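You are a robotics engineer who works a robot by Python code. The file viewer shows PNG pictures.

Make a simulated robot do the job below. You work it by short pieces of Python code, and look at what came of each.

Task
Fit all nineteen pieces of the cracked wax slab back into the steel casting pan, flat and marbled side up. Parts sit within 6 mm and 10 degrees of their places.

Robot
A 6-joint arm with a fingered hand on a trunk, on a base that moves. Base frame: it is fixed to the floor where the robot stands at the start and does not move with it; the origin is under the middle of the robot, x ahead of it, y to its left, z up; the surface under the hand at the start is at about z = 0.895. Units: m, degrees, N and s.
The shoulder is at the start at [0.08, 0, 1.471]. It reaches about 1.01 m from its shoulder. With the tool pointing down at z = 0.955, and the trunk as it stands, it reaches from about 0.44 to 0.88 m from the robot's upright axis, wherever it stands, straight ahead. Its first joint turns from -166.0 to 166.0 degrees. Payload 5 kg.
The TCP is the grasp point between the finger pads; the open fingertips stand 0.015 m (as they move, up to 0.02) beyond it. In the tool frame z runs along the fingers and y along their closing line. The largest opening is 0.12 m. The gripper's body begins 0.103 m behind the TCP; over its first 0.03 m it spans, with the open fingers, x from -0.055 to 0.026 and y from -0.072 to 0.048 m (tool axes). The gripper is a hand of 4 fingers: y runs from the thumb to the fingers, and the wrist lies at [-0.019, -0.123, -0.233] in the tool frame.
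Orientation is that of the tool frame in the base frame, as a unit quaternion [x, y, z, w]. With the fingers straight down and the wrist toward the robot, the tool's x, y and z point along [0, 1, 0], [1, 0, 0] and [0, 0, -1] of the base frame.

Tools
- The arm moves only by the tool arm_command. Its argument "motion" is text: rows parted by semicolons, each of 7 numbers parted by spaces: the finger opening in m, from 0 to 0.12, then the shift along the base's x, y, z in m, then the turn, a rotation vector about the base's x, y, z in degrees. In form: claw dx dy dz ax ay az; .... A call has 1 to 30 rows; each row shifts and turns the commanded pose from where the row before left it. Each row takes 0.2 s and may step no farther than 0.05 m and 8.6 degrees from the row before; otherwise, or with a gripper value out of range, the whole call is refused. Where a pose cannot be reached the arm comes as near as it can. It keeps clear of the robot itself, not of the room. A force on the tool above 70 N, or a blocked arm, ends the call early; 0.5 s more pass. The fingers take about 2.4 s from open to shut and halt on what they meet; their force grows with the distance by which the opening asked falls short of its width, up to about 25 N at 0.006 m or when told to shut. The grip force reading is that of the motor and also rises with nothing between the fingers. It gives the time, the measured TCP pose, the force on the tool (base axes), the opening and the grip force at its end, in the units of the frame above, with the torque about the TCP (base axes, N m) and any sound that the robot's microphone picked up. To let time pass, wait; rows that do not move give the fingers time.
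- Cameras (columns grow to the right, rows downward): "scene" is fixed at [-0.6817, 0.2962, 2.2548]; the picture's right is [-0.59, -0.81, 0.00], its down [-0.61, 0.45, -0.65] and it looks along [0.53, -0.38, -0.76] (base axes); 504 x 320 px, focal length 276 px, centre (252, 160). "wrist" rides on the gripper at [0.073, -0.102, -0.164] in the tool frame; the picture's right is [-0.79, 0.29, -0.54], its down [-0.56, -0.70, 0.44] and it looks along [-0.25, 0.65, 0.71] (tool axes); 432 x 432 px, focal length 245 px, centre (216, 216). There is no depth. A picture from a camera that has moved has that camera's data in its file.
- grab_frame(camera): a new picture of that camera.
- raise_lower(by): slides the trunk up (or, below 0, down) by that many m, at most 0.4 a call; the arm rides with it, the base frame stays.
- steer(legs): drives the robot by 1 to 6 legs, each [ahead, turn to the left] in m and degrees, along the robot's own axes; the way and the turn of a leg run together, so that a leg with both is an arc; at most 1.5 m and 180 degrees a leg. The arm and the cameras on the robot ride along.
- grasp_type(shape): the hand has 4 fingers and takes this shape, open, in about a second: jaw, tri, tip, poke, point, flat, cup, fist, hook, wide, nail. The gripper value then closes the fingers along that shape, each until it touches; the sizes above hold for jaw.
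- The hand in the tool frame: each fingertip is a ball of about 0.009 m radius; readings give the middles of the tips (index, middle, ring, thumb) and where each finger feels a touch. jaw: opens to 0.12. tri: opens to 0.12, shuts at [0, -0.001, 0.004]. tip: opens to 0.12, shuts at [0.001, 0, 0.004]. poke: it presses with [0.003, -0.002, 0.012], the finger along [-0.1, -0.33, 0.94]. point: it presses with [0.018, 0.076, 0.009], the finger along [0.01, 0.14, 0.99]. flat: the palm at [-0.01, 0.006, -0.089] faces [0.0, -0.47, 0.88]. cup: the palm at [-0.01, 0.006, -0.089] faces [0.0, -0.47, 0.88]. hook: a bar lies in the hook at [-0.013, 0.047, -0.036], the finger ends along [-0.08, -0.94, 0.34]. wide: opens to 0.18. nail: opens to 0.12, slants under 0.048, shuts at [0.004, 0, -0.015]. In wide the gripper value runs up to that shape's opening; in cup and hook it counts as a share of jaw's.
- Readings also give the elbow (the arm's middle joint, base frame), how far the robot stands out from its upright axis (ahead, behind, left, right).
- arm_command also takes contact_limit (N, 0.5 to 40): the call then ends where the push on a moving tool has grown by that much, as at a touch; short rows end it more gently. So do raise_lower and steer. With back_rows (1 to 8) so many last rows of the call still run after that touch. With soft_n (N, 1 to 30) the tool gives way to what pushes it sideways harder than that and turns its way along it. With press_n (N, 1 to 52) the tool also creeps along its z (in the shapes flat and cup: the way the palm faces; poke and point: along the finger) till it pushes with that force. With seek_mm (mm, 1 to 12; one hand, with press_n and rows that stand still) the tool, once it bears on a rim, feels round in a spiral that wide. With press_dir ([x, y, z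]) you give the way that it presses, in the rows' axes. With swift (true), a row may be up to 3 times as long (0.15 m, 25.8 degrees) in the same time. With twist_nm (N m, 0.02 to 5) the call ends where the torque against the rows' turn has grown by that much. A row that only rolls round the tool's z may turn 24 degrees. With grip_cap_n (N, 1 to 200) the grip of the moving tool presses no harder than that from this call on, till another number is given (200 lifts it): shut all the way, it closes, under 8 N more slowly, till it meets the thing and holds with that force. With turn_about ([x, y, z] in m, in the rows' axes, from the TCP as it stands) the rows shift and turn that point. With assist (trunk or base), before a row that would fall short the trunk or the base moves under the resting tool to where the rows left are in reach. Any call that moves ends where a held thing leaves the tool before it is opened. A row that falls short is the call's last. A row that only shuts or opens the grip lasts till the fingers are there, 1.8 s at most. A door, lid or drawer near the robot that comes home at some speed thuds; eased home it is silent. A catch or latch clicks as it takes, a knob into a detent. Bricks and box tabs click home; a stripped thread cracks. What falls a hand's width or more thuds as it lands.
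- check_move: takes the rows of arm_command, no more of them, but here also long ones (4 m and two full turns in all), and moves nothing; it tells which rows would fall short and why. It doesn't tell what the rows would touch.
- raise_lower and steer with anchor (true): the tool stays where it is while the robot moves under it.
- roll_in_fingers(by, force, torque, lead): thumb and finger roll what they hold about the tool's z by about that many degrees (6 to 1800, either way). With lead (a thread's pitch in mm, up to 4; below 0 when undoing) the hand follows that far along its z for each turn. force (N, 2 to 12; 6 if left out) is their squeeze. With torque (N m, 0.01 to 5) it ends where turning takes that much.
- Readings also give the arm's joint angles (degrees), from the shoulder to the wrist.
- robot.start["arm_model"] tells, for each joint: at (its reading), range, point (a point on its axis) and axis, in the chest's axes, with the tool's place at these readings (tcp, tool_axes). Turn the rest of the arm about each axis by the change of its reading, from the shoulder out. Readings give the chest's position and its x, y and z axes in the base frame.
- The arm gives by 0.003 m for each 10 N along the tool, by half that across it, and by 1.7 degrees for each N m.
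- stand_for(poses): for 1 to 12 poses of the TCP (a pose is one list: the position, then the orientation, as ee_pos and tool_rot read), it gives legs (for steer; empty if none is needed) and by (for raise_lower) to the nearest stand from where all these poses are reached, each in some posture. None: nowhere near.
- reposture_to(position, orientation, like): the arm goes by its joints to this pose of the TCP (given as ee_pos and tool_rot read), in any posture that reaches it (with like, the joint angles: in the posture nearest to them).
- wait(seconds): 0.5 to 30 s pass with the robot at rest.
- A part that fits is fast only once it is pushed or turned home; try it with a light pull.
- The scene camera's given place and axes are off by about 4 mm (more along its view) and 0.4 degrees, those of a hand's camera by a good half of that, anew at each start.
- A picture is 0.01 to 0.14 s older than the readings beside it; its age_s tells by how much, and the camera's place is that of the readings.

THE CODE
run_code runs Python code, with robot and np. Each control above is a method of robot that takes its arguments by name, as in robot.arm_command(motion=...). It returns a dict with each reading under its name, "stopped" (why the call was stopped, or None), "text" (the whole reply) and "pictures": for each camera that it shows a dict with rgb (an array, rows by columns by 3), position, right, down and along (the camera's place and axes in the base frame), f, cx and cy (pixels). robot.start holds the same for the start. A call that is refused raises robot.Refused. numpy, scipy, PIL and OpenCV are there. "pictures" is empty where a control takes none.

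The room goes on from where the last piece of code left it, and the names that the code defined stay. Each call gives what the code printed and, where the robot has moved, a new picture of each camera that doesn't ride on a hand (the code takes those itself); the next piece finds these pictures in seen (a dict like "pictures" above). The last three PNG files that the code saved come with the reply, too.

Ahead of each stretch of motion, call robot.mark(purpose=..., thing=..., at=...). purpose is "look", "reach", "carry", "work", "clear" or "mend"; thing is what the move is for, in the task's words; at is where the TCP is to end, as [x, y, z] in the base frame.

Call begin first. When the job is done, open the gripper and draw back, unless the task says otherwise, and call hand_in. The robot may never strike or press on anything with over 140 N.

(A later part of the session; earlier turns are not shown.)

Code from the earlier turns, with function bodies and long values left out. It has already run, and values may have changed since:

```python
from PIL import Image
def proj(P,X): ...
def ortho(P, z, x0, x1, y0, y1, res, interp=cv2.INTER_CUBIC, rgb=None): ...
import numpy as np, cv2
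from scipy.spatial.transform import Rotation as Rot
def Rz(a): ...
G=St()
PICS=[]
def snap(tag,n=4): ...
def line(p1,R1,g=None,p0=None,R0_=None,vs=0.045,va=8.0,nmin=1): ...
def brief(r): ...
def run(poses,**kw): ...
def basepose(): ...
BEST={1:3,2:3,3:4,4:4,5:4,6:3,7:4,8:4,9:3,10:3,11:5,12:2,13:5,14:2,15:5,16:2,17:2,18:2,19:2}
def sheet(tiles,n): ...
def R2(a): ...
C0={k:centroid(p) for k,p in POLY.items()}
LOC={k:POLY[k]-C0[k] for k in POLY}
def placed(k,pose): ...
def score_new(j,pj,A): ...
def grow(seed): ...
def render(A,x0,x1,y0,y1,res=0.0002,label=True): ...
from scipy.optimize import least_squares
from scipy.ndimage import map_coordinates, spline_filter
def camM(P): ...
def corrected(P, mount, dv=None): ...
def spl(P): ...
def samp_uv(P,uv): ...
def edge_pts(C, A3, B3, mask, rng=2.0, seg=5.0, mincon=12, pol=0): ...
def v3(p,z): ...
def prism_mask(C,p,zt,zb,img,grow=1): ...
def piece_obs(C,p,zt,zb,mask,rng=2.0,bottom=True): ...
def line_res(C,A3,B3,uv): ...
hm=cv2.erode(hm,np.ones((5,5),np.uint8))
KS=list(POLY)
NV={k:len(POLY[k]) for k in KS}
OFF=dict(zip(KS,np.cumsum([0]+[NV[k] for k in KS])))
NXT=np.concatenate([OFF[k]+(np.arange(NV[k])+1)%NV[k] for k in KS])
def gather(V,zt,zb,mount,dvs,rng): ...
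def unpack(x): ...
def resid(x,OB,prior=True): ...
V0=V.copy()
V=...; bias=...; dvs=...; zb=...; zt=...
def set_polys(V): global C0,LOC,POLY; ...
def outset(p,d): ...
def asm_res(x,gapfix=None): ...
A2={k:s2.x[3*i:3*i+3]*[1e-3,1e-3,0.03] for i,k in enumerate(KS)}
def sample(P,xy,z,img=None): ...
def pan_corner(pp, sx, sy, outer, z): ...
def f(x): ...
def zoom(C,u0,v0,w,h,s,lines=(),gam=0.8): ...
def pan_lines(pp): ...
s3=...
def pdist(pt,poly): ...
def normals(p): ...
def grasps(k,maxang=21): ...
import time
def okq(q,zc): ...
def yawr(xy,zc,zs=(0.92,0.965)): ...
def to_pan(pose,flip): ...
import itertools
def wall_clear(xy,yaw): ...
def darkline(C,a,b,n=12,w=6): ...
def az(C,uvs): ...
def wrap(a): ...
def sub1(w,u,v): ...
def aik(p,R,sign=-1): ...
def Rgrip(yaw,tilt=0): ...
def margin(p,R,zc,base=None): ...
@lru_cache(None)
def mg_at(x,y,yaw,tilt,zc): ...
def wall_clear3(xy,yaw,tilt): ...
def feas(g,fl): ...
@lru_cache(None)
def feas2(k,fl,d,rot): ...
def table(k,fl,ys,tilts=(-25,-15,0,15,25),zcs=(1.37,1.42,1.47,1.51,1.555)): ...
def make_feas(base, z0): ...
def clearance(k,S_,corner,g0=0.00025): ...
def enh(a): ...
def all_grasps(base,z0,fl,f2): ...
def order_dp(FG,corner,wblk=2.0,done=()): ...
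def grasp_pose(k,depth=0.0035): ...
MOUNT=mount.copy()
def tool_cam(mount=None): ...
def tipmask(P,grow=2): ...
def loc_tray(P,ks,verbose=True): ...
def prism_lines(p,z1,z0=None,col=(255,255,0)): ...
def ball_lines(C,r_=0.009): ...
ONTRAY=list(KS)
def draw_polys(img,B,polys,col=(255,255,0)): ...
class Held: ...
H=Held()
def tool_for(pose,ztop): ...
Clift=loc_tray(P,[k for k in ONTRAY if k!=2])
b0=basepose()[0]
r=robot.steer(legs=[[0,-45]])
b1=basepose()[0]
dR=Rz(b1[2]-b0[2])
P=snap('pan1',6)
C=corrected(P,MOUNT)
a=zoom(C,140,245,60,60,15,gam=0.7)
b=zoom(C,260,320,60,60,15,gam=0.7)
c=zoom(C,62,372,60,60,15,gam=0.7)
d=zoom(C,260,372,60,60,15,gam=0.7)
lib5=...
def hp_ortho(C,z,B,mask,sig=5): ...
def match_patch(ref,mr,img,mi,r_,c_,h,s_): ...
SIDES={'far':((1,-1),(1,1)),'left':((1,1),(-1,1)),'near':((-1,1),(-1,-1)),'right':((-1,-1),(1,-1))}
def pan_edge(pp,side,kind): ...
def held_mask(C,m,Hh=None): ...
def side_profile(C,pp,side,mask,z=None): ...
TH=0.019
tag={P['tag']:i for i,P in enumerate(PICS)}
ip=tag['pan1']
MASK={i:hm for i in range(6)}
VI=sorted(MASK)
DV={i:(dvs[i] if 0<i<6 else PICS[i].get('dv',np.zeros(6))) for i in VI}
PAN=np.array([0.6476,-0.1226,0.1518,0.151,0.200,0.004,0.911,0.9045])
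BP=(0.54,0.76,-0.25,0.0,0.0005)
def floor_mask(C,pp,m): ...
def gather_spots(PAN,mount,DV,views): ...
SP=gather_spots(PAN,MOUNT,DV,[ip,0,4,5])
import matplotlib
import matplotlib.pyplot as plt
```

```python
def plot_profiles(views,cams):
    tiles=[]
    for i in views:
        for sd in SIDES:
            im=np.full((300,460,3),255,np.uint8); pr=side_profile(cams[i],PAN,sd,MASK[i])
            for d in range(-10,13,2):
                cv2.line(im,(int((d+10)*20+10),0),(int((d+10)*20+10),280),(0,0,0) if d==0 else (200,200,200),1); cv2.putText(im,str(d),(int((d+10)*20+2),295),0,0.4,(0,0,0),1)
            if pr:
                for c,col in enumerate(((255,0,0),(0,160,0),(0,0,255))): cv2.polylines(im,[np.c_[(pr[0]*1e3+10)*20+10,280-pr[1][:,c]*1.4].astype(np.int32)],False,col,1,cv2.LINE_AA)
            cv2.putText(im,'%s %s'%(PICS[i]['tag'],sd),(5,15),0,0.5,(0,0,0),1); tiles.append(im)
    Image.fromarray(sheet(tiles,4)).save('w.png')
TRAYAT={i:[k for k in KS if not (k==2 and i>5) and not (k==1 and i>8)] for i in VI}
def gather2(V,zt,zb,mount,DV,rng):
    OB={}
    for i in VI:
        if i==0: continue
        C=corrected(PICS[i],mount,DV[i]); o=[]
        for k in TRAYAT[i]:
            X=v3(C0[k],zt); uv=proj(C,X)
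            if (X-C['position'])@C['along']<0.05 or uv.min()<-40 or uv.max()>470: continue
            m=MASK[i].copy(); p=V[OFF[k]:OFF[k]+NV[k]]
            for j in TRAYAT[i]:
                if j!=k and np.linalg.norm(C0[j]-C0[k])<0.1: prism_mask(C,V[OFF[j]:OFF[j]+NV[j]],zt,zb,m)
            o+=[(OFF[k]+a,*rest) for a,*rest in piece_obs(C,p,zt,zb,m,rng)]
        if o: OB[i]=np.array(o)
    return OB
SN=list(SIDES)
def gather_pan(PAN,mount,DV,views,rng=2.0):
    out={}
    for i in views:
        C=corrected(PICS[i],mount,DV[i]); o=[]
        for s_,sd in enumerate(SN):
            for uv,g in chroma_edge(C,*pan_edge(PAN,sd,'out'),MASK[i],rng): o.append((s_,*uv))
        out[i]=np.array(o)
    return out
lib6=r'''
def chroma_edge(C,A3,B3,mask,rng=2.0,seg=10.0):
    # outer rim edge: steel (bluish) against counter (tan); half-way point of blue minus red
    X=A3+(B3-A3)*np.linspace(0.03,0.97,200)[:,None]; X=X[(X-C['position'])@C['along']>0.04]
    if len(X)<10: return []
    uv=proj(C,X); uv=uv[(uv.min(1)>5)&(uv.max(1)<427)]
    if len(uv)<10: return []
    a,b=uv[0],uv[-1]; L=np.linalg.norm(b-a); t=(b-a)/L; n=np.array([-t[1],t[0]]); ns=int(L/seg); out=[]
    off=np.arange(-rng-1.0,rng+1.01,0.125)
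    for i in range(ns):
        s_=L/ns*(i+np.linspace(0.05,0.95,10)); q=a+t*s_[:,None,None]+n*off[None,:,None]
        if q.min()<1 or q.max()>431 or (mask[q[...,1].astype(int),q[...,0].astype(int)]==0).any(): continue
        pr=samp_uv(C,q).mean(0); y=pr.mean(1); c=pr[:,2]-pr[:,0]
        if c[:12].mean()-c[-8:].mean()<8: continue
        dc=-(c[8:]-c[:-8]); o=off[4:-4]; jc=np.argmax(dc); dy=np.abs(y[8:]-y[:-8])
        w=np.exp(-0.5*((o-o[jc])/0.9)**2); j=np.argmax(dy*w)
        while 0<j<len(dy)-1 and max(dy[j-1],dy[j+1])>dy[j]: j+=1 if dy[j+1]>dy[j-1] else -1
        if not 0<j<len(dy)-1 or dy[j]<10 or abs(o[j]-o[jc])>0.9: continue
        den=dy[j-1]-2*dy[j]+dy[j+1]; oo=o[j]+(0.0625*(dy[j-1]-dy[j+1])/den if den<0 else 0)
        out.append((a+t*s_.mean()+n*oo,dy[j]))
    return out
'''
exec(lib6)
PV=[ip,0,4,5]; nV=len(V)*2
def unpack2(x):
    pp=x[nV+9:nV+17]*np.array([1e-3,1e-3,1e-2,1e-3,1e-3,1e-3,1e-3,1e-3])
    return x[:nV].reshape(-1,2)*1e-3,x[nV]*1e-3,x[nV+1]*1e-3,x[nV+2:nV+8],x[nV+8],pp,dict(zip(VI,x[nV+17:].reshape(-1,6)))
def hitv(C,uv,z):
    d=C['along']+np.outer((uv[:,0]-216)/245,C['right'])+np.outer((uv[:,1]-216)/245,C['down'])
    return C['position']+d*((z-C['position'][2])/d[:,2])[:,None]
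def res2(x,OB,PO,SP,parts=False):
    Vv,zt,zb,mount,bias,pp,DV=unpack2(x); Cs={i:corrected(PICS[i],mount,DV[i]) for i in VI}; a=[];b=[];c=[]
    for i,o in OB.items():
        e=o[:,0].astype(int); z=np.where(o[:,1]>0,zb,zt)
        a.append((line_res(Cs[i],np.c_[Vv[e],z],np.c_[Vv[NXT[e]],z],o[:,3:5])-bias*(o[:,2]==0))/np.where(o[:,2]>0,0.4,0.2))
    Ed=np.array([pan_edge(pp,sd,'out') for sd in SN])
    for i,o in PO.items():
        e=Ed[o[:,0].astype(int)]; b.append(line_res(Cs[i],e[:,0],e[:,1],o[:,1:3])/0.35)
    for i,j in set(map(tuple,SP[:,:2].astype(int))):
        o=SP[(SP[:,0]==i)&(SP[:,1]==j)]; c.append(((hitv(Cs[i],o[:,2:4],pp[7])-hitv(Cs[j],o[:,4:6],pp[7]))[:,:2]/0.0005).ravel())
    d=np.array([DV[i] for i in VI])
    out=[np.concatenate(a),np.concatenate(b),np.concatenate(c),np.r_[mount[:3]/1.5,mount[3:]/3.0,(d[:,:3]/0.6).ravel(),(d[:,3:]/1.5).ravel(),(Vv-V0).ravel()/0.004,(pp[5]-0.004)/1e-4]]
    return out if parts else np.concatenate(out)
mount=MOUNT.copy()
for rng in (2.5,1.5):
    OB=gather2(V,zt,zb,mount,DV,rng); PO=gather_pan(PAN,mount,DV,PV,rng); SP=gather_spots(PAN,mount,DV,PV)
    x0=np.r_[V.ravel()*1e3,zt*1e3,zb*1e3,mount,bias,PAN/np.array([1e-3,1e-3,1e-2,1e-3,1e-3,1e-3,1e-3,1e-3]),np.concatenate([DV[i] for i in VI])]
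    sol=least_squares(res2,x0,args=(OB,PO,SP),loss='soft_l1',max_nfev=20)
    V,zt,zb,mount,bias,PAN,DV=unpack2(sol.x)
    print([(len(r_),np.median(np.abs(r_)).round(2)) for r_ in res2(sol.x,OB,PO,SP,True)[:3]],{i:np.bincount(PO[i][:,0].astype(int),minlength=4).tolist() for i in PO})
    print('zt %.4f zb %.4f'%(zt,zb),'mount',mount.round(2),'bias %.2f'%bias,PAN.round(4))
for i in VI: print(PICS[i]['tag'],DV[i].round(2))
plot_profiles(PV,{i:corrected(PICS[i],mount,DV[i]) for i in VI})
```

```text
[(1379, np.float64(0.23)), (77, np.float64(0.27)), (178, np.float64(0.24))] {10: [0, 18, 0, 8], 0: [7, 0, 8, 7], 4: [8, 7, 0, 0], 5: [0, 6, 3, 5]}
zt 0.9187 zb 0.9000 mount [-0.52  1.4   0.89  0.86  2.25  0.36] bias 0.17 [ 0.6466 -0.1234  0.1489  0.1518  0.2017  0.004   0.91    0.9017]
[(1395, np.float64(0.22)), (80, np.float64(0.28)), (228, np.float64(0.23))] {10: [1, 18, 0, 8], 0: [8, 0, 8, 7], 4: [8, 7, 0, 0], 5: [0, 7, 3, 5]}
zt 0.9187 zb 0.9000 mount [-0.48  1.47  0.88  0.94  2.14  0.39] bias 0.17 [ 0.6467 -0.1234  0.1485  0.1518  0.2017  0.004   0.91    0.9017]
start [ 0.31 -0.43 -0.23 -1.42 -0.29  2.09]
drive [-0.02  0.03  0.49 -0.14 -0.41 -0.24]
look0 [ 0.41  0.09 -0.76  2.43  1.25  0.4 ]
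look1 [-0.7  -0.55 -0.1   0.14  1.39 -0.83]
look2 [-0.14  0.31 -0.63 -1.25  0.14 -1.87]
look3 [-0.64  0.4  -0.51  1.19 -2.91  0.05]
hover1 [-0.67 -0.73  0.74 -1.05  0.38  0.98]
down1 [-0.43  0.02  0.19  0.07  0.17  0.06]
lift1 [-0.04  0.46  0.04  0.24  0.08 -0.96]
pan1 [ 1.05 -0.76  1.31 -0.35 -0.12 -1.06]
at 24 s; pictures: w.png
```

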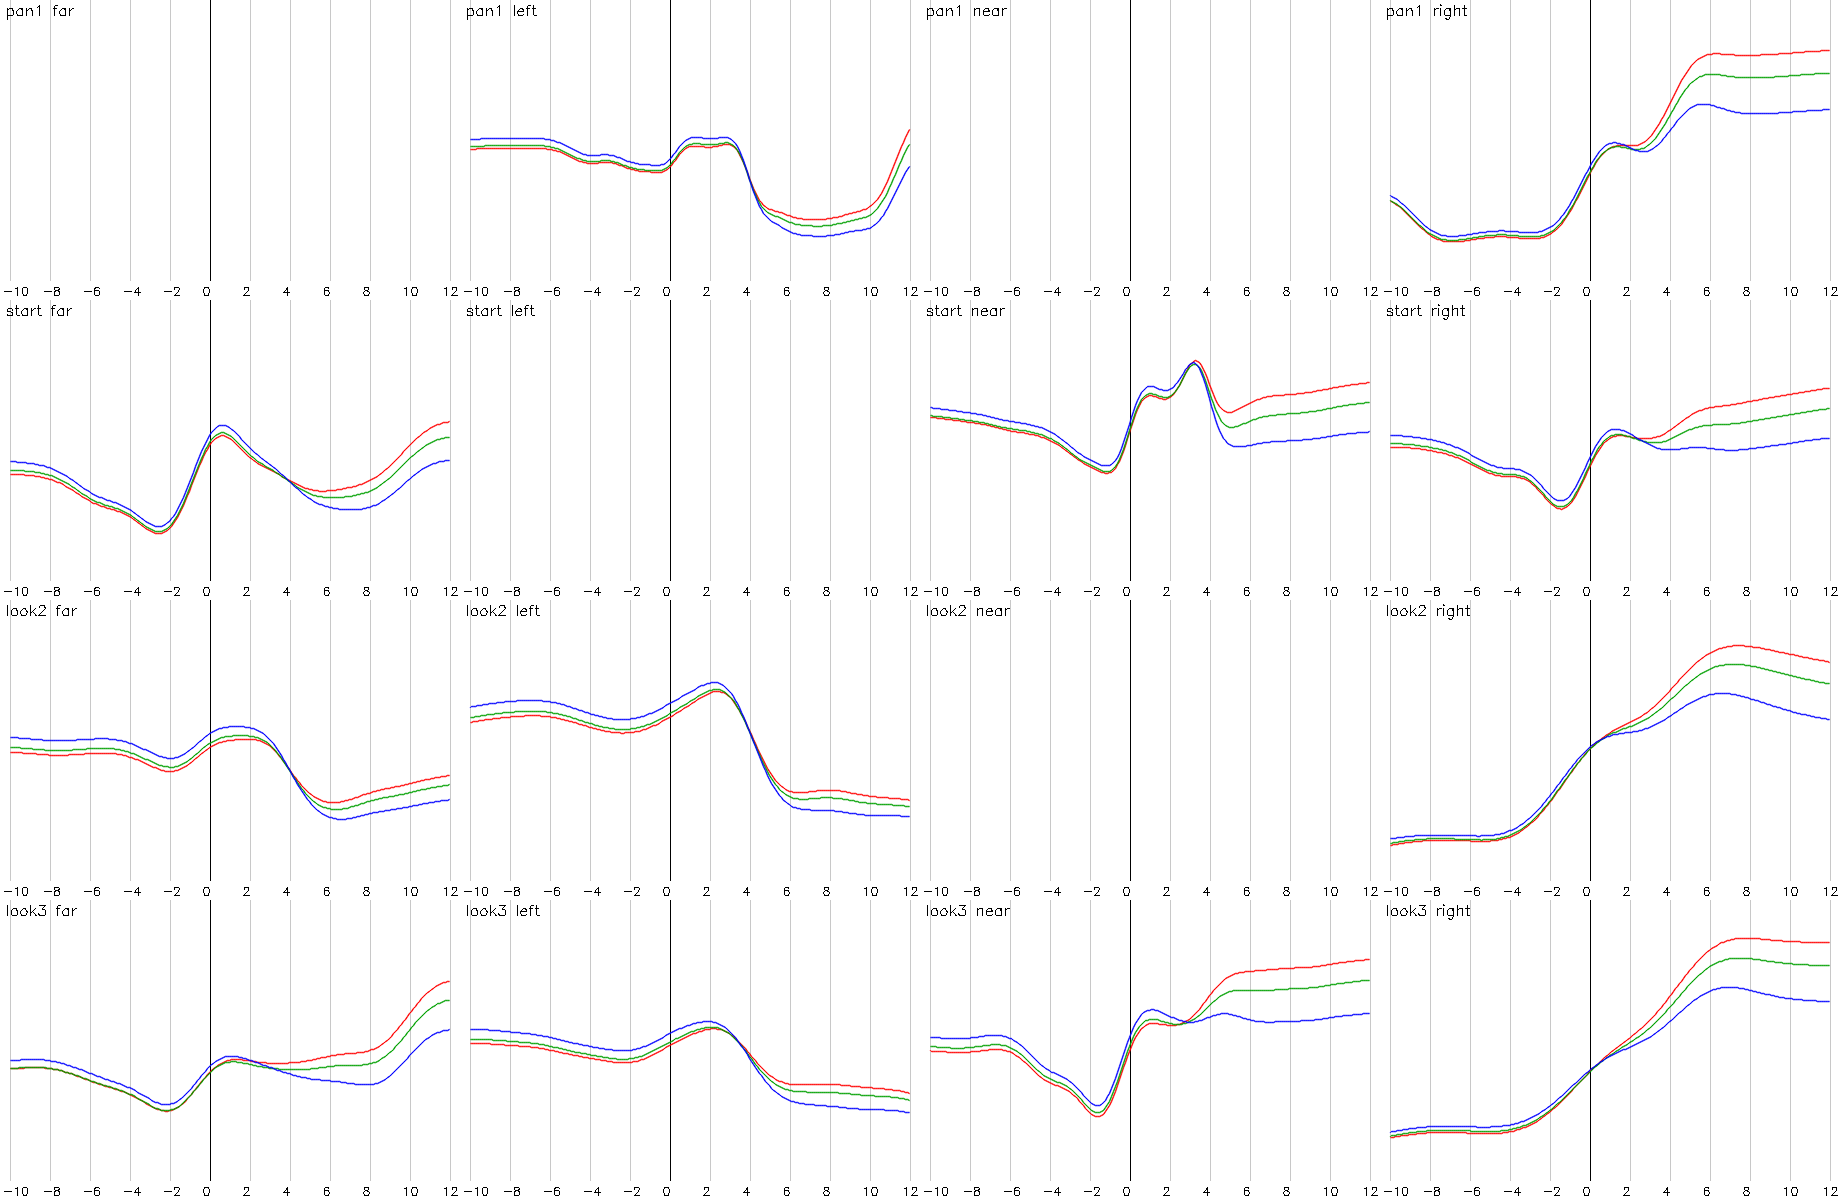

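```python
MOUNT=mount.copy(); ZT=zt; TH=zt-zb; set_polys(V); PAN[3]=0.1516; PAN[4]=0.2014; PAN[5]=0.00412
ZP=PAN[7]+TH
CAMS={i:corrected(PICS[i],MOUNT,DV[i]) for i in VI}
x0=np.r_[np.concatenate([A2[k]/[1e-3,1e-3,0.03] for k in KS]),1,150,200]
for gf in (0,0.0005,0.001):
    s2=least_squares(asm_res,x0,args=(gf,),loss='soft_l1',f_scale=0.2); print(gf,s2.x[-2:].round(2),np.sqrt(np.mean(s2.fun**2)).round(3))
A2={k:s2.x[3*i:3*i+3]*[1e-3,1e-3,0.03] for i,k in enumerate(KS)}; SL={k:placed(k,A2[k]) for k in KS}
lib7=r'''
def chroma_img(P):
    P=P.get('src',P)
    if 'chr' not in P:
        l=np.log(cv2.GaussianBlur(P['rgb'].astype(np.float32),(0,0),0.6)+10)
        P['chr']=[spline_filter((l[...,c]-l[...,1]).astype(float),3,mode='nearest') for c in (0,2)]
    return P['chr']
def samp_chr(P,uv):
    co=[uv[...,1]-0.5,uv[...,0]-0.5]
    return np.stack([map_coordinates(s_,co,order=3,prefilter=False,mode='nearest') for s_ in chroma_img(P)],-1)
def inside_pts(k,step=0.0015,inset=0.002):
    p=LOC[k]; t,n,L=normals(p); g=np.mgrid[-0.04:0.04:step,-0.04:0.04:step].reshape(2,-1).T
    return g[((g[:,None]-p)*n).sum(2).max(1)<-inset]
def okpix(uv,mask):
    ok=(uv.min(-1)>2)&(uv.max(-1)<430); u=np.clip(uv,0,431).astype(int)
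    return ok&(mask[u[...,1],u[...,0]]>0)
def photo_res(f,T,xy):
    one=np.ones(len(xy)); z=0*one; x,y=xy.T*40
    A_=np.vstack([np.c_[T[:,0],T[:,0]*x,T[:,0]*y,one,z],np.c_[T[:,1],T[:,1]*x,T[:,1]*y,z,one]]); b=np.r_[f[:,0],f[:,1]]
    lam=np.diag([0.02,0.1,0.1,0.01,0.01]); co=np.linalg.solve(A_.T@A_+lam,A_.T@b+lam@np.array([1,0,0,0,0.]))
    return (b-A_@co)/max(0.5,co[0]),co
def item(k,pose=None,z=None,sig=(0.3,0.3,0,0,0,8),held=None):
    if held is not None: return dict(k=k,tool=True,t=held.t.copy(),R=held.R.copy(),sig=np.array(sig,float))
    return dict(k=k,tool=False,t=v3(pose[:2],z),R=Rz(np.degrees(pose[2])),sig=np.array(sig,float))
def it_pose(it,d,C):
    t=it['t']+d[:3]*1e-3; R=Rot.from_rotvec(d[3:]*1e-3).as_matrix()@it['R']
    return (C['ee']+C['Rt']@t,C['Rt']@R) if it['tool'] else (t,R)
def verts(k,t,R,dz=0): return np.c_[LOC[k],np.full(NV[k],dz)]@R.T+t
def hull_mask(C,X,m,grow=0):
    if ((X-C['position'])@C['along']).min()<0.03: return
    uv=proj(C,X)
    if np.abs(uv).max()>3000: return
    h=np.round(cv2.convexHull((uv-0.5).astype(np.float32))*16).astype(np.int32); cv2.fillConvexPoly(m,h,0,shift=4)
    if grow: cv2.polylines(m,[h],True,0,2*grow+1,shift=4)
def fit(P,items,pan=False,rngs=(3,1.8,1.3),dv0=None,sigv=(0.8,1.5),mask=None,verbose=True,pansig=(0,0,0)):
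    m0=tipmask(P,3) if mask is None else mask; n=len(items)
    x=np.zeros(9+6*n); x[:6]=0 if dv0 is None else dv0
    sig=np.r_[[sigv[0]]*3,[sigv[1]]*3,pansig,np.concatenate([it['sig'] for it in items]) if n else []]
    def panof(x):
        pp=PAN.copy(); pp[:3]+=x[6:9]*1e-3; return pp
    for rng in rngs:
        C=corrected(P,MOUNT,x[:6]); ps=[it_pose(it,x[9+6*i:15+6*i],C) for i,it in enumerate(items)]
        tops=[verts(it['k'],*p) for it,p in zip(items,ps)]; bots=[verts(it['k'],*p,-TH) for it,p in zip(items,ps)]
        mh=m0.copy(); mall=m0.copy()
        for it,a,b in zip(items,tops,bots):
            hull_mask(C,np.vstack([a,b]),mall,2)
            if it['tool'] or it.get('high'): hull_mask(C,np.vstack([a,b]),mh,2)
        data=[]
        for i,it in enumerate(items):
            k=it['k']; t,R=ps[i]; up=it['tool'] or it.get('high')
            if ((tops[i]-C['position'])@C['along']).min()<0.04: data.append(None); continue
            uv=proj(C,tops[i])
            if (uv.max(0)<0).any() or (uv.min(0)>432).any(): data.append(None); continue
            m=(m0 if up else mh).copy(); xy,T=TEX[k]
            ok=okpix(proj(C,np.c_[xy,0*xy[:,0]]@R.T+t),m); ph=(xy[ok],T[ok]) if ok.sum()>40 else None
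            for j in range(n):
                if j!=i and (not up or abs(ps[j][0][2]-t[2])<0.004) and np.linalg.norm(ps[j][0]-t)<0.1: hull_mask(C,np.vstack([tops[j],bots[j]]),m,1)
            eo=[]; p=LOC[k]; tt,nn,LL=normals(p)
            for a in range(NV[k]):
                b=(a+1)%NV[k]; nw=R@np.r_[nn[a],0]; mid=(tops[i][a]+tops[i][b])/2; vis=(C['position']-mid)@nw>0
                e=proj(C,np.array([tops[i][a],tops[i][b],(bots[i][a]+bots[i][b])/2])); d=(e[1]-e[0])/np.linalg.norm(e[1]-e[0]); ww=abs(d[0]*(e[2]-e[0])[1]-d[1]*(e[2]-e[0])[0])
                if vis and 0.4<ww<3: continue
                for q,g in edge_pts(C,tops[i][a],tops[i][b],m,rng): eo.append((*p[a],0,*p[b],0,*q,0 if vis else 0.17,0.45 if vis else 0.28))
                if vis and ww>=3.5 and (up or t[1]>0.1):
                    for q,g in edge_pts(C,bots[i][a],bots[i][b],m,rng,mincon=15): eo.append((*p[a],-TH,*p[b],-TH,*q,0,0.5))
            data.append((ph,np.array(eo) if eo else None) if (ph or len(eo)>3) else None)
        po=sp=None
        if pan:
            pp=panof(x); o=[]
            for s_,sd in enumerate(SN):
                for uv,g in chroma_edge(C,*pan_edge(pp,sd,'out'),mall,rng): o.append((s_,*uv))
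            po=np.array(o) if o else None
            img,mi=hp_ortho(C,pp[7],BP,floor_mask(C,pp,mall)); o=[]
            for r_,c_ in FPTS:
                m=match_patch(FMAP,FM,img,mi,r_,c_,10,int(rng*2+2))
                if m and m[2]>0.75: o.append((BP[1]-r_*BP[4],BP[3]-c_*BP[4],*proj(C,np.array([BP[1]-(r_+m[0])*BP[4],BP[3]-(c_+m[1])*BP[4],pp[7]]))))
            sp=np.array(o) if o else None
        def r_item(i,x,C):
            t,R=it_pose(items[i],x[9+6*i:15+6*i],C); ph,eo=data[i]; out=[]
            if ph: out.append(photo_res(samp_chr(C,proj(C,np.c_[ph[0],0*ph[0][:,0]]@R.T+t)),ph[1],ph[0])[0]/0.04)
            if eo is not None: out.append((line_res(C,eo[:,0:3]@R.T+t,eo[:,3:6]@R.T+t,eo[:,6:8])-eo[:,8])/eo[:,9])
            return np.concatenate(out)
        def w_item(i):
            ph,eo=data[i]; return np.r_[np.full(2*len(ph[0]) if ph else 0,0.1),np.ones(0 if eo is None else len(eo))]
        def r_pan(x,C):
            pp=panof(x); out=[np.zeros(0)]
            if po is not None:
                e=np.array([pan_edge(pp,sd,'out') for sd in SN])[po[:,0].astype(int)]; out.append(line_res(C,e[:,0],e[:,1],po[:,1:3])/0.3)
            if sp is not None:
                q=(sp[:,:2]-PAN0[:2])@R2(pp[2]-PAN0[2]).T+pp[:2]; out.append(((proj(C,np.c_[q,np.full(len(q),pp[7])])-sp[:,2:4])/0.35).ravel())
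            return np.concatenate(out)
        act=[i for i in range(n) if data[i]]
        for itn in range(5):
            Hs=np.diag(1/np.maximum(sig,1e-4)**2); gr=Hs@x; C=corrected(P,MOUNT,x[:6]); Cd=[corrected(P,MOUNT,x[:6]+0.05*np.eye(6)[j]) for j in range(6)]; meds={}
            for i in act+[-1]:
                fn=(lambda x,C: r_pan(x,C)) if i<0 else (lambda x,C: r_item(i,x,C))
                r0=fn(x,C)
                if not len(r0): continue
                cols=[j for j in (range(6,9) if i<0 else range(9+6*i,15+6*i)) if sig[j]>0]; J=[(fn(x,c_)-r0)/0.05 for c_ in Cd]
                for j in cols:
                    xx=x.copy(); xx[j]+=0.05; J.append((fn(xx,C)-r0)/0.05)
                J=np.array(J).T; ix=list(range(6))+cols; w=(1 if i<0 else w_item(i))/(1+(r0/(1.5*max(1,rng/1.5)))**2)
                Hs[np.ix_(ix,ix)]+=J.T@(J*w[:,None]); gr[ix]+=J.T@(w*r0); meds['pan' if i<0 else items[i]['k']]=round(float(np.median(np.abs(r0))),2)
            dx=-np.linalg.solve(Hs,gr); x=x+dx
            if np.abs(dx/np.r_[[1]*3,[5]*3,[1,1,10],np.tile([1,1,1,30,30,30],n)]).max()<0.01: break
    C=corrected(P,MOUNT,x[:6]); cov=np.linalg.inv(Hs); sd=np.sqrt(np.diag(cov)); C['dv']=x[:6]; C['dpan']=x[6:9]; C['items']={}; C['meds']=meds
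    for i,it in enumerate(items):
        d=x[9+6*i:15+6*i]; t,R=it_pose(it,d,C)
        C['items'][it['k']]=dict(t=t,R=R,d=d,sd=sd[9+6*i:15+6*i],seen=i in act,pose=np.r_[t[:2],np.arctan2(R[1,0],R[0,0])],med=meds.get(it['k']),npho=len(data[i][0][0]) if i in act and data[i][0] else 0,tool=it['tool'])
    if verbose: print('fit dv',x[:6].round(2),'sd',sd[:3].round(2),'pan',(0 if po is None else len(po),0 if sp is None else len(sp)),x[6:9].round(2) if any(pansig) else '',meds)
    return C
def item_lines(C,bottom=()):
    L=[]
    for k,o in C['items'].items():
        if ((verts(k,o['t'],o['R'])-C['position'])@C['along']).min()<0.04: continue
        L.append((verts(k,o['t'],o['R']),(255,255,0)))
        if k in bottom: L.append((verts(k,o['t'],o['R'],-TH),(0,160,255)))
    return L
'''
exec(lib7)
TEX={}
for k in KS:
    xy=inside_pts(k); X=np.c_[xy+C0[k],np.full(len(xy),ZT)]; ref=samp_chr(CAMS[BEST[k]],proj(CAMS[BEST[k]],X)); acc=0*ref; ws=np.zeros(len(xy))
    for i in VI:
        if i==0 or k not in TRAYAT[i]: continue
        C=CAMS[i]; zc_=(X-C['position'])@C['along']
        if zc_.min()<0.04: continue
        uv=proj(C,X); ok=okpix(uv,MASK[i])
        if ok.mean()<0.6: continue
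        f_=samp_chr(C,uv); rr,co=photo_res(f_[ok],ref[ok],xy[ok])
        if np.median(np.abs(rr))>0.04 or co[0]<0.5: continue
        gain=(co[0]+xy@co[1:3]*40)[:,None]; res_=(zc_**3/(C['position'][2]-ZT)).mean()
        w=ok/res_**2*min(1,co[0])**2; acc+=w[:,None]*(f_-co[3:5])/gain; ws+=w
    T=np.where(ws[:,None]>0,acc/np.maximum(ws,1e-9)[:,None],ref); TEX[k]=(xy,T)
PAN0=PAN.copy(); acc=0; ws=0
for i,w in ((ip,3),(0,1.5),(5,0.3),(4,0.3)):
    o,m=hp_ortho(CAMS[i],PAN[7],BP,floor_mask(CAMS[i],PAN,MASK[i])); acc=acc+w*o*m; ws=ws+w*m
FMAP=(acc/np.maximum(ws,1e-6)).astype(np.float32); FM=(ws>0).astype(np.float32)
FPTS=[(int(r_),int(c_)) for c_,r_ in cv2.goodFeaturesToTrack(FMAP,50,0.01,14,mask=cv2.erode(FM.astype(np.uint8),np.ones((21,21),np.uint8)),blockSize=9)[:,0]]
TP={k:np.r_[C0[k],0.] for k in KS}
# piece 2's new place
TP[2]=np.r_[C0[2]+[0.045,-0.014],0]
t0=time.time()
for t_ in ('hover1','down1'):
    its=[item(k,TP[k],ZT,sig=(4,4,0,0,0,150) if k==2 else (0,)*6) for k in KS]
    C=fit(PICS[tag[t_]],its,rngs=(5,3,1.8,1.3)); o=C['items'][2]; print(o['pose'],o['sd'].round(2),o['npho']); TP[2]=o['pose']
Cg=fit(PICS[tag['grip1']],[item(k,TP[k],ZT,sig=(1,1,0,0,0,30) if k==1 else (0,)*6) for k in KS]); o=Cg['items'][1]; print(o['d'].round(2))
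H.t=Cg['Rt'].T@(o['t']-Cg['ee']); H.R=Cg['Rt'].T@o['R']; print('H',H.t*1e3)
HS=(0.5,0.5,0.4,20,40,20)
for t_,pn in (('lift1',False),('pan1',True)):
    C=fit(PICS[tag[t_]],[item(1,held=H,sig=HS)]+[item(k,TP[k],ZT,sig=(0,)*6) for k in ONTRAY],pan=pn); o=C['items'][1]; print(t_,o['d'].round(2),o['sd'].round(2))
print(time.time()-t0)
Image.fromarray(zoom(C,60,200,260,232,6,item_lines(C,[1])+pan_lines(PAN))).save('w.png')
```

```text
0 [146.76 195.85] 0.224
0.0005 [148.58 198.37] 0.218
0.001 [150.45 200.9 ] 0.222
fit dv [-0.71 -0.69  0.79 -1.36  0.37  0.74] sd [0.11 0.07 0.18] pan (0, 0)  {1: 0.1, 2: 0.15, 3: 0.14, 9: 0.33}
[0.81561087 0.44461061 0.00511585] [0.17 0.2  0.   0.   0.   8.71] 199
fit dv [-0.47  0.03  0.27  0.1   0.21  0.01] sd [0.18 0.09 0.25] pan (0, 0)  {1: 0.1, 2: 0.15, 3: 0.11}
[0.81550979 0.44484638 0.00785956] [0.13 0.13 0.   0.   0.   6.2 ] 419
fit dv [-0.25  0.21  0.06 -0.02  0.35  0.04] sd [0.3  0.28 0.36] pan (0, 0)  {1: 0.11, 2: 0.15, 3: 0.13}
[ 0.14 -0.28  0.    0.    0.    3.27]
H [-0.58521763 -0.82151624 -0.15863167]
fit dv [-0.08  0.47  0.02  0.35 -0.35 -0.95] sd [0.05 0.07 0.09] pan (0, 0)  {1: 0.18, 3: 0.46, 4: 0.35, 5: 0.94, 7: 0.12, 9: 0.15, 10: 0.13, 12: 0.26, 13: 0.07, 14: 0.11, 16: 0.14, 17: 0.21, 18: 0.34}
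lift1 [-0.16  0.    0.03  3.5  12.36  0.04] [ 0.15  0.28  0.36 17.77  9.74  7.74]
fit dv [ 0.95 -0.75  1.29 -0.21 -0.68 -0.61] sd [0.11 0.08 0.1 ] pan (27, 27)  {1: 0.15, 4: 0.15, 5: 0.11, 'pan': 0.13}
pan1 [-0.24  0.16 -0.01 -0.37  3.96 -0.55] [ 0.15  0.35  0.37 18.43 10.78  7.91]
3.7038817405700684
at 24 s; pictures: w.png
```

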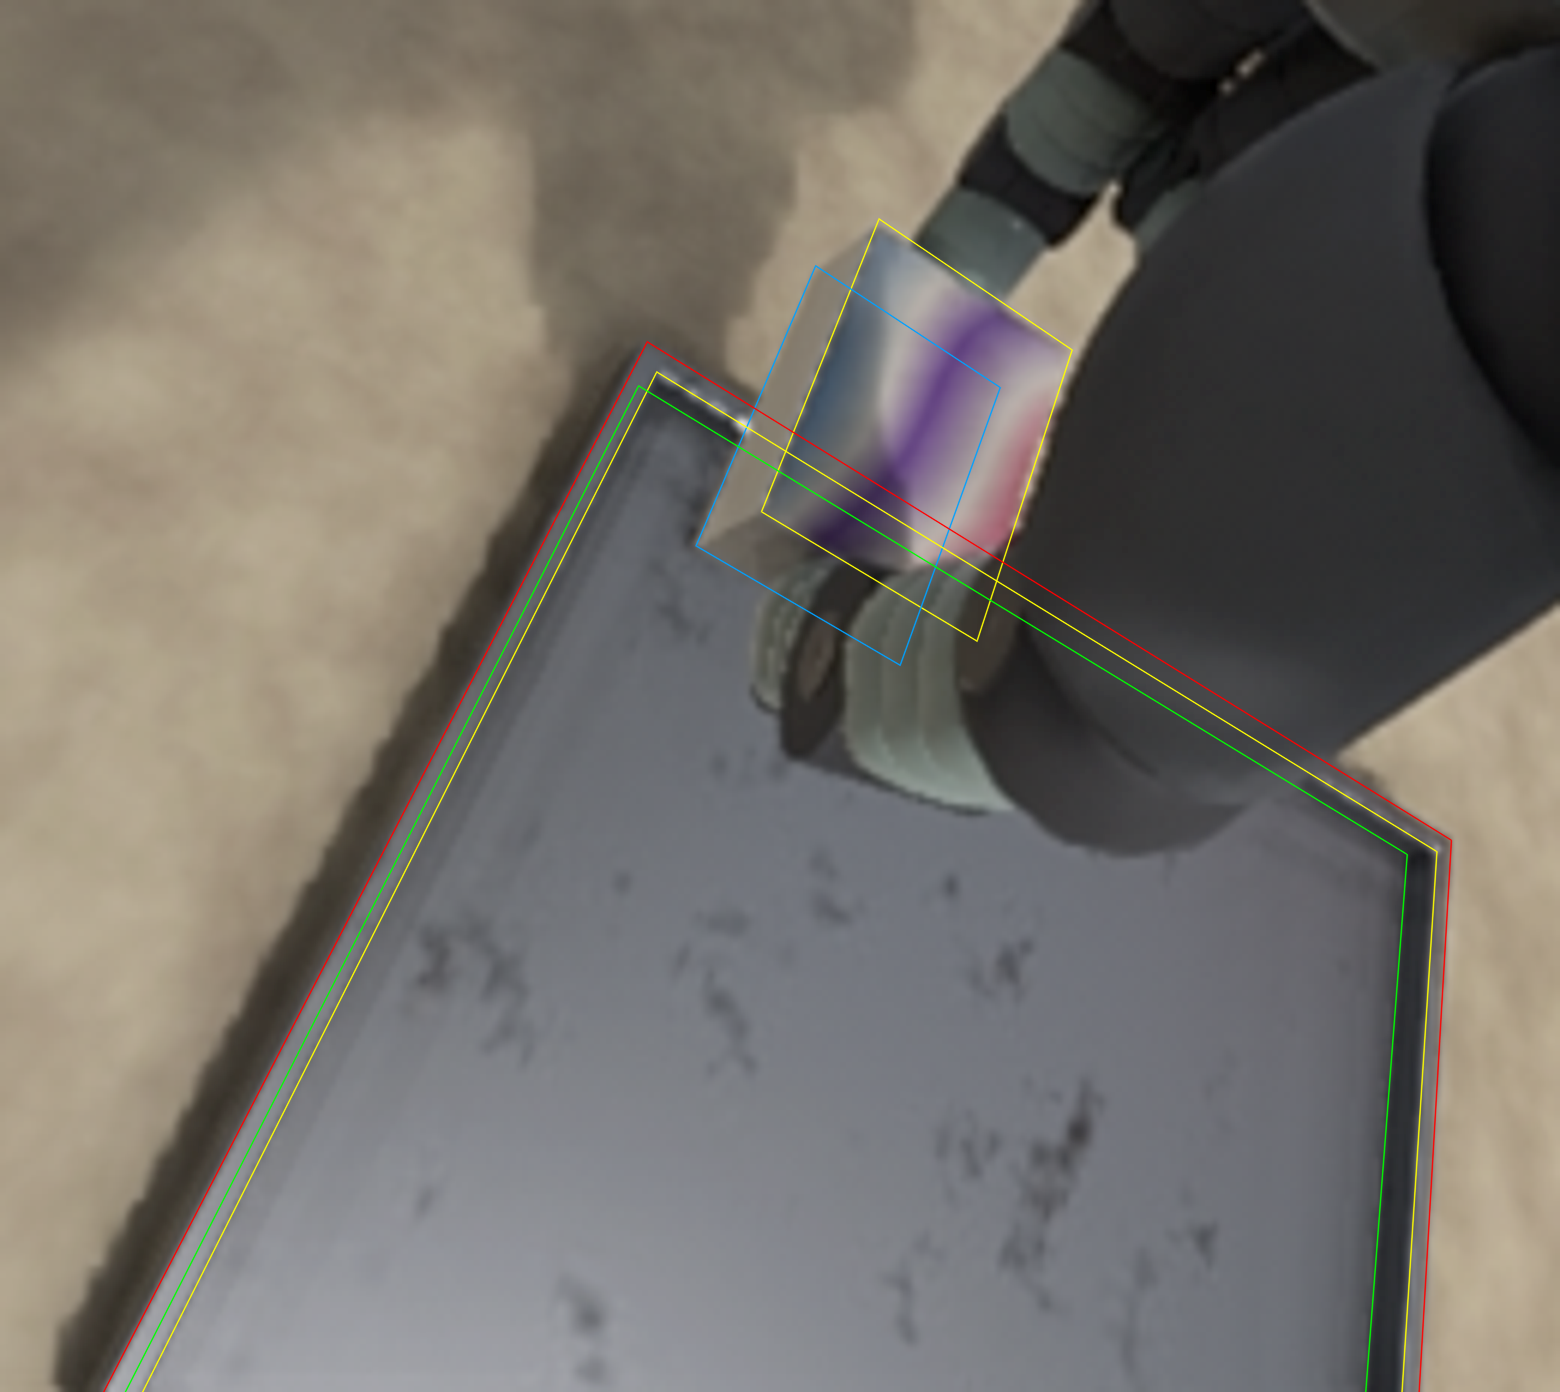

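```python
from scipy.optimize import minimize
def make_ideal(g0):
    x0=np.r_[np.concatenate([A2[k]/[1e-3,1e-3,0.03] for k in KS]),1,150,200]
    s_=least_squares(asm_res,x0,args=(g0,),loss='soft_l1',f_scale=0.2); Wd,Ln=s_.x[-2:]*1e-3
    sh=np.array([-(PAN[3]-Wd)/2+g0/4,-(PAN[4]-Ln)/2+g0/4,0])
    return {k:s_.x[3*i:3*i+3]*[1e-3,1e-3,0.03]+sh for i,k in enumerate(KS)}
IDS=make_ideal(0.0004)
def ideal(k): return to_pan(IDS[k],1)
def nominal(k): return to_pan(A2[k]*[PAN[3]/0.15045,PAN[4]/0.2009,1],1)
print('max dev from nominal',max(np.linalg.norm(ideal(k)[:2]-nominal(k)[:2]) for k in KS))
PL={}
lib8=r'''
def sep(p,q):
    a=((q[:,None]-p)*normals(p)[1]).sum(2).min(0).max(); b=((p[:,None]-q)*normals(q)[1]).sum(2).min(0).max()
    return max(a,b)
def gaps(k,pose,PL_=None):
    PL_=PL if PL_ is None else PL_
    p=placed(k,pose); out={}
    for j,pj in PL_.items():
        if j!=k and np.linalg.norm(pj[:2]-pose[:2])<0.075:
            s_=sep(p,placed(j,pj))
            if s_<0.008: out[j]=s_
    q=(p-PAN[:2])@R2(PAN[2])
    for nm,v in (('far',PAN[3]/2-q[:,0].max()),('near',PAN[3]/2+q[:,0].min()),('left',PAN[4]/2-q[:,1].max()),('right',PAN[4]/2+q[:,1].min())):
        if v<0.008: out[nm]=v
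    return out
def fg(g): return {k:round(float(v)*1e3,1) for k,v in g.items()}
def entry(k,want=2.0,ref=None):
    p0=ideal(k) if ref is None else ref; sc=np.array([1e-3,1e-3,0.035])
    def c(d):
        g=np.array(list(gaps(k,p0+d*sc).values())+[0.009])*1e3
        return np.sum(np.maximum(0,want-g)**3)+0.004*(d[0]**2+d[1]**2)+0.03*d[2]**2
    best=min((minimize(c,d0,method='Nelder-Mead',options=dict(xatol=0.02,fatol=1e-4,initial_simplex=np.array(d0)+np.vstack([np.zeros(3),np.eye(3)]))) for d0 in ([0,0,0],[-1.5,-1.5,0])),key=lambda s_:s_.fun)
    return p0+best.x*sc
def dpose(a,b): return np.r_[(a[:2]-b[:2])*1e3,wrap(np.degrees(a[2]-b[2]))].round(2)
def cmd_for(C,k,pose,ztop):
    o=C['items'][k]; tb=o['t']+o['R']@[0,0,-TH/2]; dR=Rz(wrap(np.degrees(pose[2]-o['pose'][2])))
    ee=v3(pose[:2],ztop-TH/2)+dR@(C['ee']-tb)
    return C['cmdp']+ee-C['ee'],dR@C['cmdR']
def look(tag_,held=True,pan=True,psig=(0.25,0.25,0,0,0,7),over=None,n=3,upd=True,rngs=(3,1.8,1.3),pansig=(0,0,0),verbose=True):
    time.sleep(0.6); P=snap(tag_,n); its=[]; over=over or {}
    if held: its.append(item(H.k,held=H,sig=HS))
    for k,p in PL.items(): its.append(over.get(k) or item(k,p,ZP,sig=psig))
    for k in ONTRAY: its.append(over.get(k) or item(k,TP[k],ZT,sig=(0.08,0.08,0,0,0,2)))
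    C=fit(P,its,pan=pan,rngs=rngs,pansig=pansig,verbose=verbose); C['cmdp']=G.p.copy(); C['cmdR']=G.R.copy(); G.E=C['ee']-G.p; G.C=C; P['C']=C
    moved={}
    for k in PL:
        o=C['items'][k]
        if o['seen'] and upd and o['npho']>80:
            d=dpose(o['pose'],PL[k]); PL[k]=o['pose']
            if np.abs(d[:2]).max()>0.3 or abs(d[2])>0.8: moved[k]=d.tolist()
    if verbose or moved: print(' E',(G.E*1e3).round(2),'rot',Rot.from_matrix(C['Rt']@G.R.T).as_rotvec(degrees=True).round(2),'moved',moved)
    if held:
        o=C['items'][H.k]; print(' held d',o['d'].round(1),'bottom over floor %.1f'%((o['t'][2]-ZP)*1e3),'vs ideal',dpose(o['pose'],ideal(H.k)),'gaps',fg(gaps(H.k,o['pose'])))
    return C
def show(C,name='w.png',box=(90,190,220,220),s=5,extra=(),raw=False):
    hk=[k for k,o in C['items'].items() if o['tool']]
    a=zoom(C,*box,s,item_lines(C,hk)+pan_lines(PAN)[:2]+list(extra),gam=0.7)
    Image.fromarray(np.hstack([a,zoom(C,*box,s,gam=0.7)]) if raw else a).save(name)
'''
exec(lib8); HS=(0.5,0.5,0.35,8,15,20)
C=look('pan1b')
en=entry(1); print(dpose(en,ideal(1)),fg(gaps(1,en)),fg(gaps(1,ideal(1))))
p,R=cmd_for(C,1,en,PAN[6]+0.004+TH)
r=run(line(p,R,vs=0.02))
C=look('hov1'); print(dpose(C['items'][1]['pose'],en)); show(C)
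```

```text
max dev from nominal 0.004143495628484939
fit dv [ 0.95 -0.76  1.29 -0.2  -0.69 -0.63] sd [0.11 0.08 0.11] pan (27, 27)  {1: 0.15, 4: 0.17, 5: 0.13, 'pan': 0.14}
 E [-0.5   2.28 -0.32] rot [-0.01  0.    0.14] moved {}
 held d [-0.2  0.1 -0.  -0.   2.6 -0.8] bottom over floor 67.2 vs ideal [-1.28 -1.44  0.43] gaps {'far': 1.7, 'left': 1.3}
[-1.52 -1.88 -0.1 ] {'far': 1.9, 'left': 1.9} {'far': 0.2, 'left': 0.2}
t=24.9 pos=[0.685, -0.0334, 0.9322] err=[-0.6  3.7 -0.7] rerr=[0.2 0.1 0.3] F=[0.6, 0.2, -0.8] w=0.0410 gf=6.2 stop=None
fit dv [ 1.66  0.45 -0.09 -0.23  1.13 -0.83] sd [0.06 0.07 0.09] pan (23, 18)  {1: 0.13, 5: 0.12, 'pan': 0.19}
 E [-0.49  3.23 -0.57] rot [0.07 0.26 0.27] moved {}
 held d [-0.2  0.1 -0.   0.6  3.8 -3.4] bottom over floor 12.1 vs ideal [-1.57 -0.93  0.17] gaps {'far': 1.9, 'left': 0.9}
[-0.05  0.95  0.27]
at 25 s; pictures: scene, w.png
```

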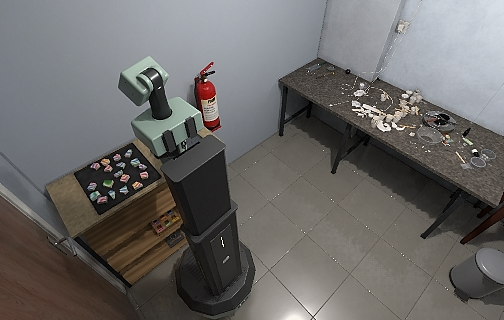

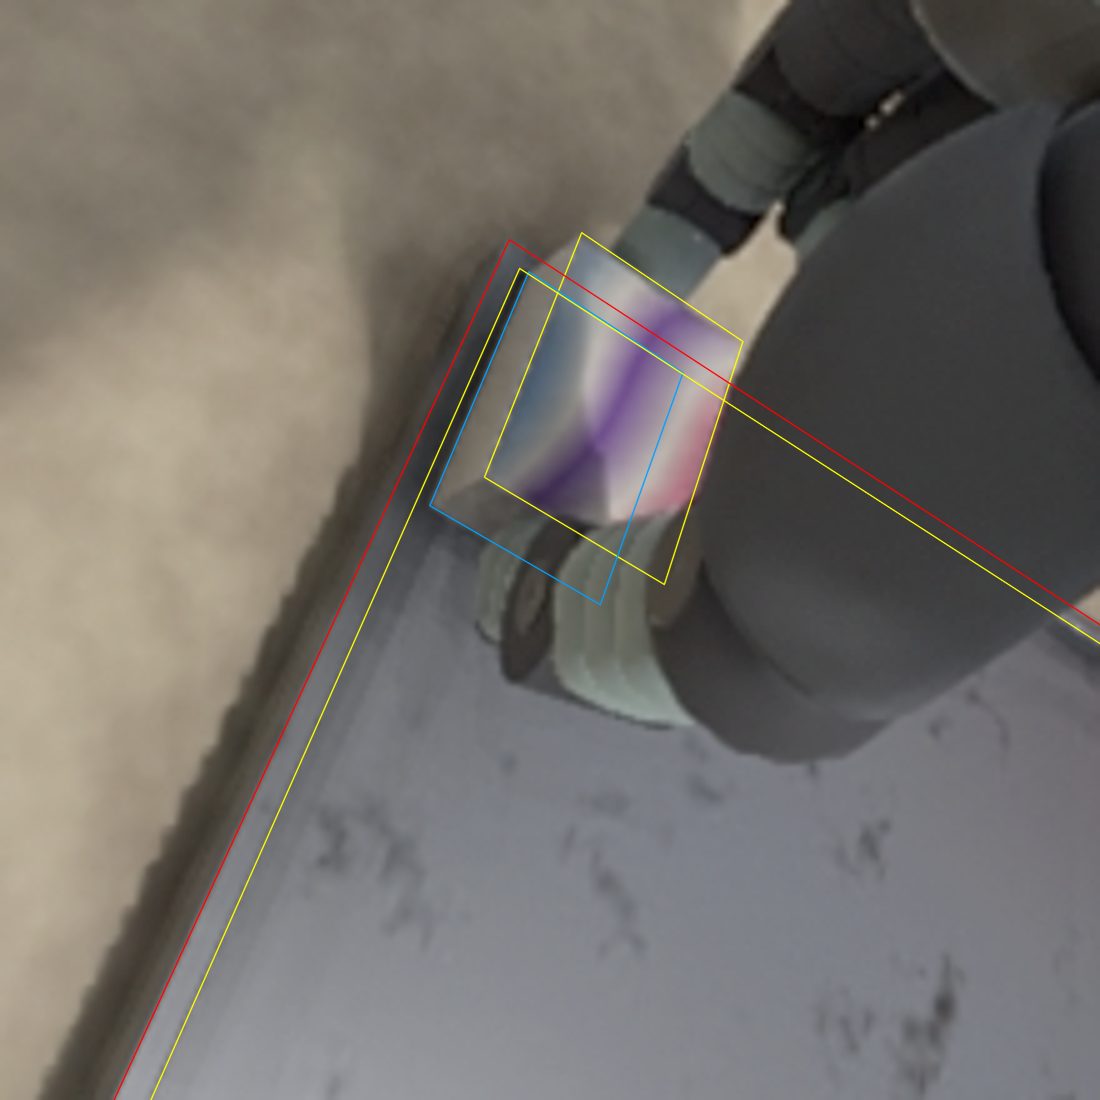

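```python
half=ideal(1)+np.r_[-0.0008,-0.0009,0]
p,R=cmd_for(C,1,half,ZP+0.0065)
poses=line(p,R,vs=0.002)+[(p-[0,0,0.0006*i],R,0.0) for i in range(1,12)]
p_before=G.p.copy()
r=run(poses,contact_limit=2); print(r['text'])
C=look('in1'); show(C,raw=True,box=(130,210,150,140),s=6)
```

```text
t=27.5 pos=[0.6842, -0.0354, 0.9239] err=[-2.2  1.7  3.2] rerr=[0.2 0.1 0.4] F=[0.0, 0.5, 1.2] w=0.0410 gf=5.8 stop=stopped in row 10: the force on the tool changed by as much as was asked; the commanded pose now lies on the row's line, as far along as the tool got
time_s: 27.5
ee_pos: [0.6842, -0.0354, 0.9239]
tool_rot: [0.655, 0.756, 0.001, 0.0]
force: [0.0, 0.5, 1.2]
torque: [0.04, -0.05, 0.07]
gripper_width: 0.041
grip_force: 5.8
shape: tip
fingertips: [[-0.0002, 0.0288, 0.0052], [-0.0124, -0.0028, -0.069], [-0.0332, -0.0045, -0.0777], [-0.0005, -0.0317, 0.0043]]
touch: [[-0.0005, 0.0239, 0.0065], -, -, [0.0003, -0.0246, 0.0039]]
joint angles: [34.2, 12.8, 0.0, 96.3, 19.5, -77.4, -31.5]
elbow: [0.264, 0.0677, 1.0845]
joints allow a turn about the tool's z of: [130.0, -130.0]
trunk travel left (down, up): [-0.75, 0.09]
robot x, y, heading: [0.0654, 0.1028, 9.6]
stands out: [0.645, 0.296, 0.338, 0.338]
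chest position: [0.066, 0.105, 1.4712]
chest axes: [[0.9854, 0.17, 0.0], [-0.17, 0.9854, 0.0], [0.0, 0.0, 1.0]]
stopped in row 10: the force on the tool changed by as much as was asked; the commanded pose now lies on the row's line, as far along as the tool got
fit dv [-0.28 -0.22  0.56 -0.27  1.41 -1.57] sd [0.06 0.07 0.09] pan (24, 17)  {1: 0.12, 5: 0.13, 'pan': 0.22}
 E [-0.72  2.41  3.3 ] rot [0.05 0.12 0.39] moved {}
 held d [-0.1 -0.  -0.   0.2 -0.5 -5.1] bottom over floor 3.8 vs ideal [-1.09 -1.7   0.22] gaps {'far': 1.6, 'left': 1.7}
at 28 s; pictures: scene, w.png
```

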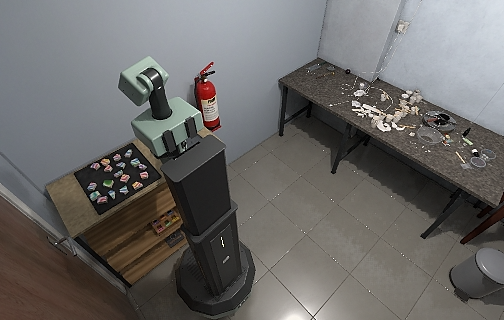

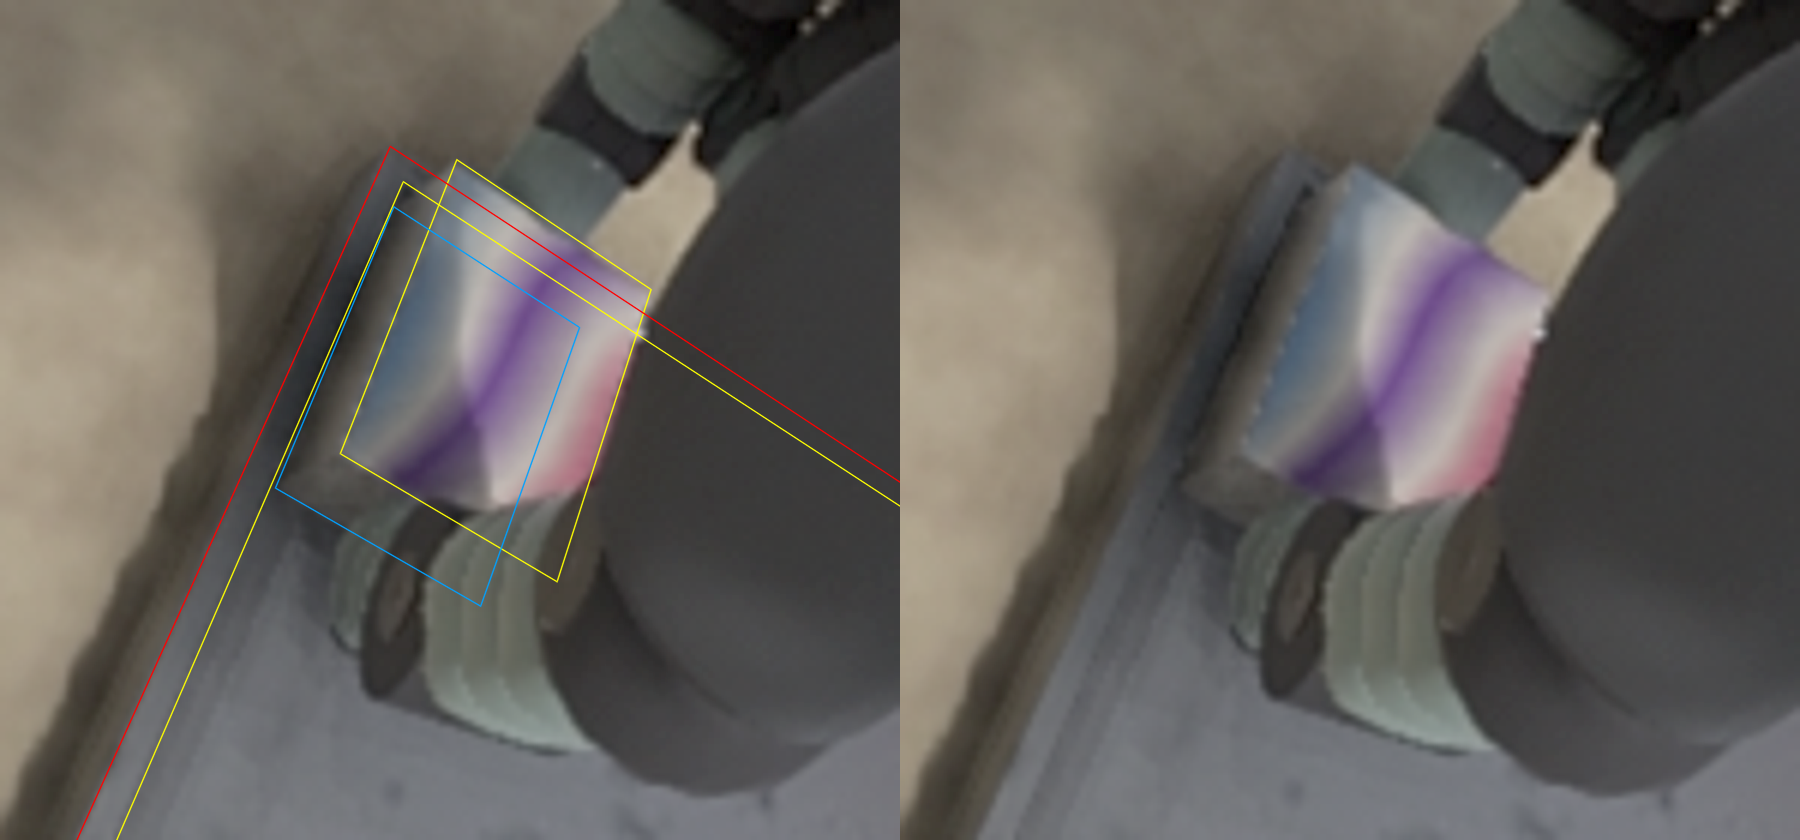

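```python
p,R=cmd_for(C,1,ideal(1)+np.r_[0.0001,0.0001,0],ZP+0.0044)
r=run(line(p,R,vs=0.001)+[(p,R,0.0)]*2); print(r.get('mean force'))
C=look('seat1'); show(C,raw=True,box=(130,210,150,140),s=6)
```

```text
t=28.6 pos=[0.6862, -0.0329, 0.9247] err=[-1.4  2.4  3.4] rerr=[0.  0.1 0.1] F=[-0.6, 0.0, -1.0] w=0.0410 gf=6.0 stop=None
[-0.32, -0.27, -0.58]
fit dv [-0.43  1.11  0.69 -0.4   1.28 -0.72] sd [0.06 0.07 0.09] pan (24, 17)  {1: 0.13, 5: 0.12, 'pan': 0.24}
 E [-0.61  2.33  3.34] rot [0.05 0.13 0.11] moved {}
 held d [-0.1 -0.  -0.   0.3 -1.  -6.2] bottom over floor 4.4 vs ideal [ 0.21  0.02 -0.22] gaps {'far': -0.1, 'left': 0.3}
at 29 s; pictures: scene, w.png
```

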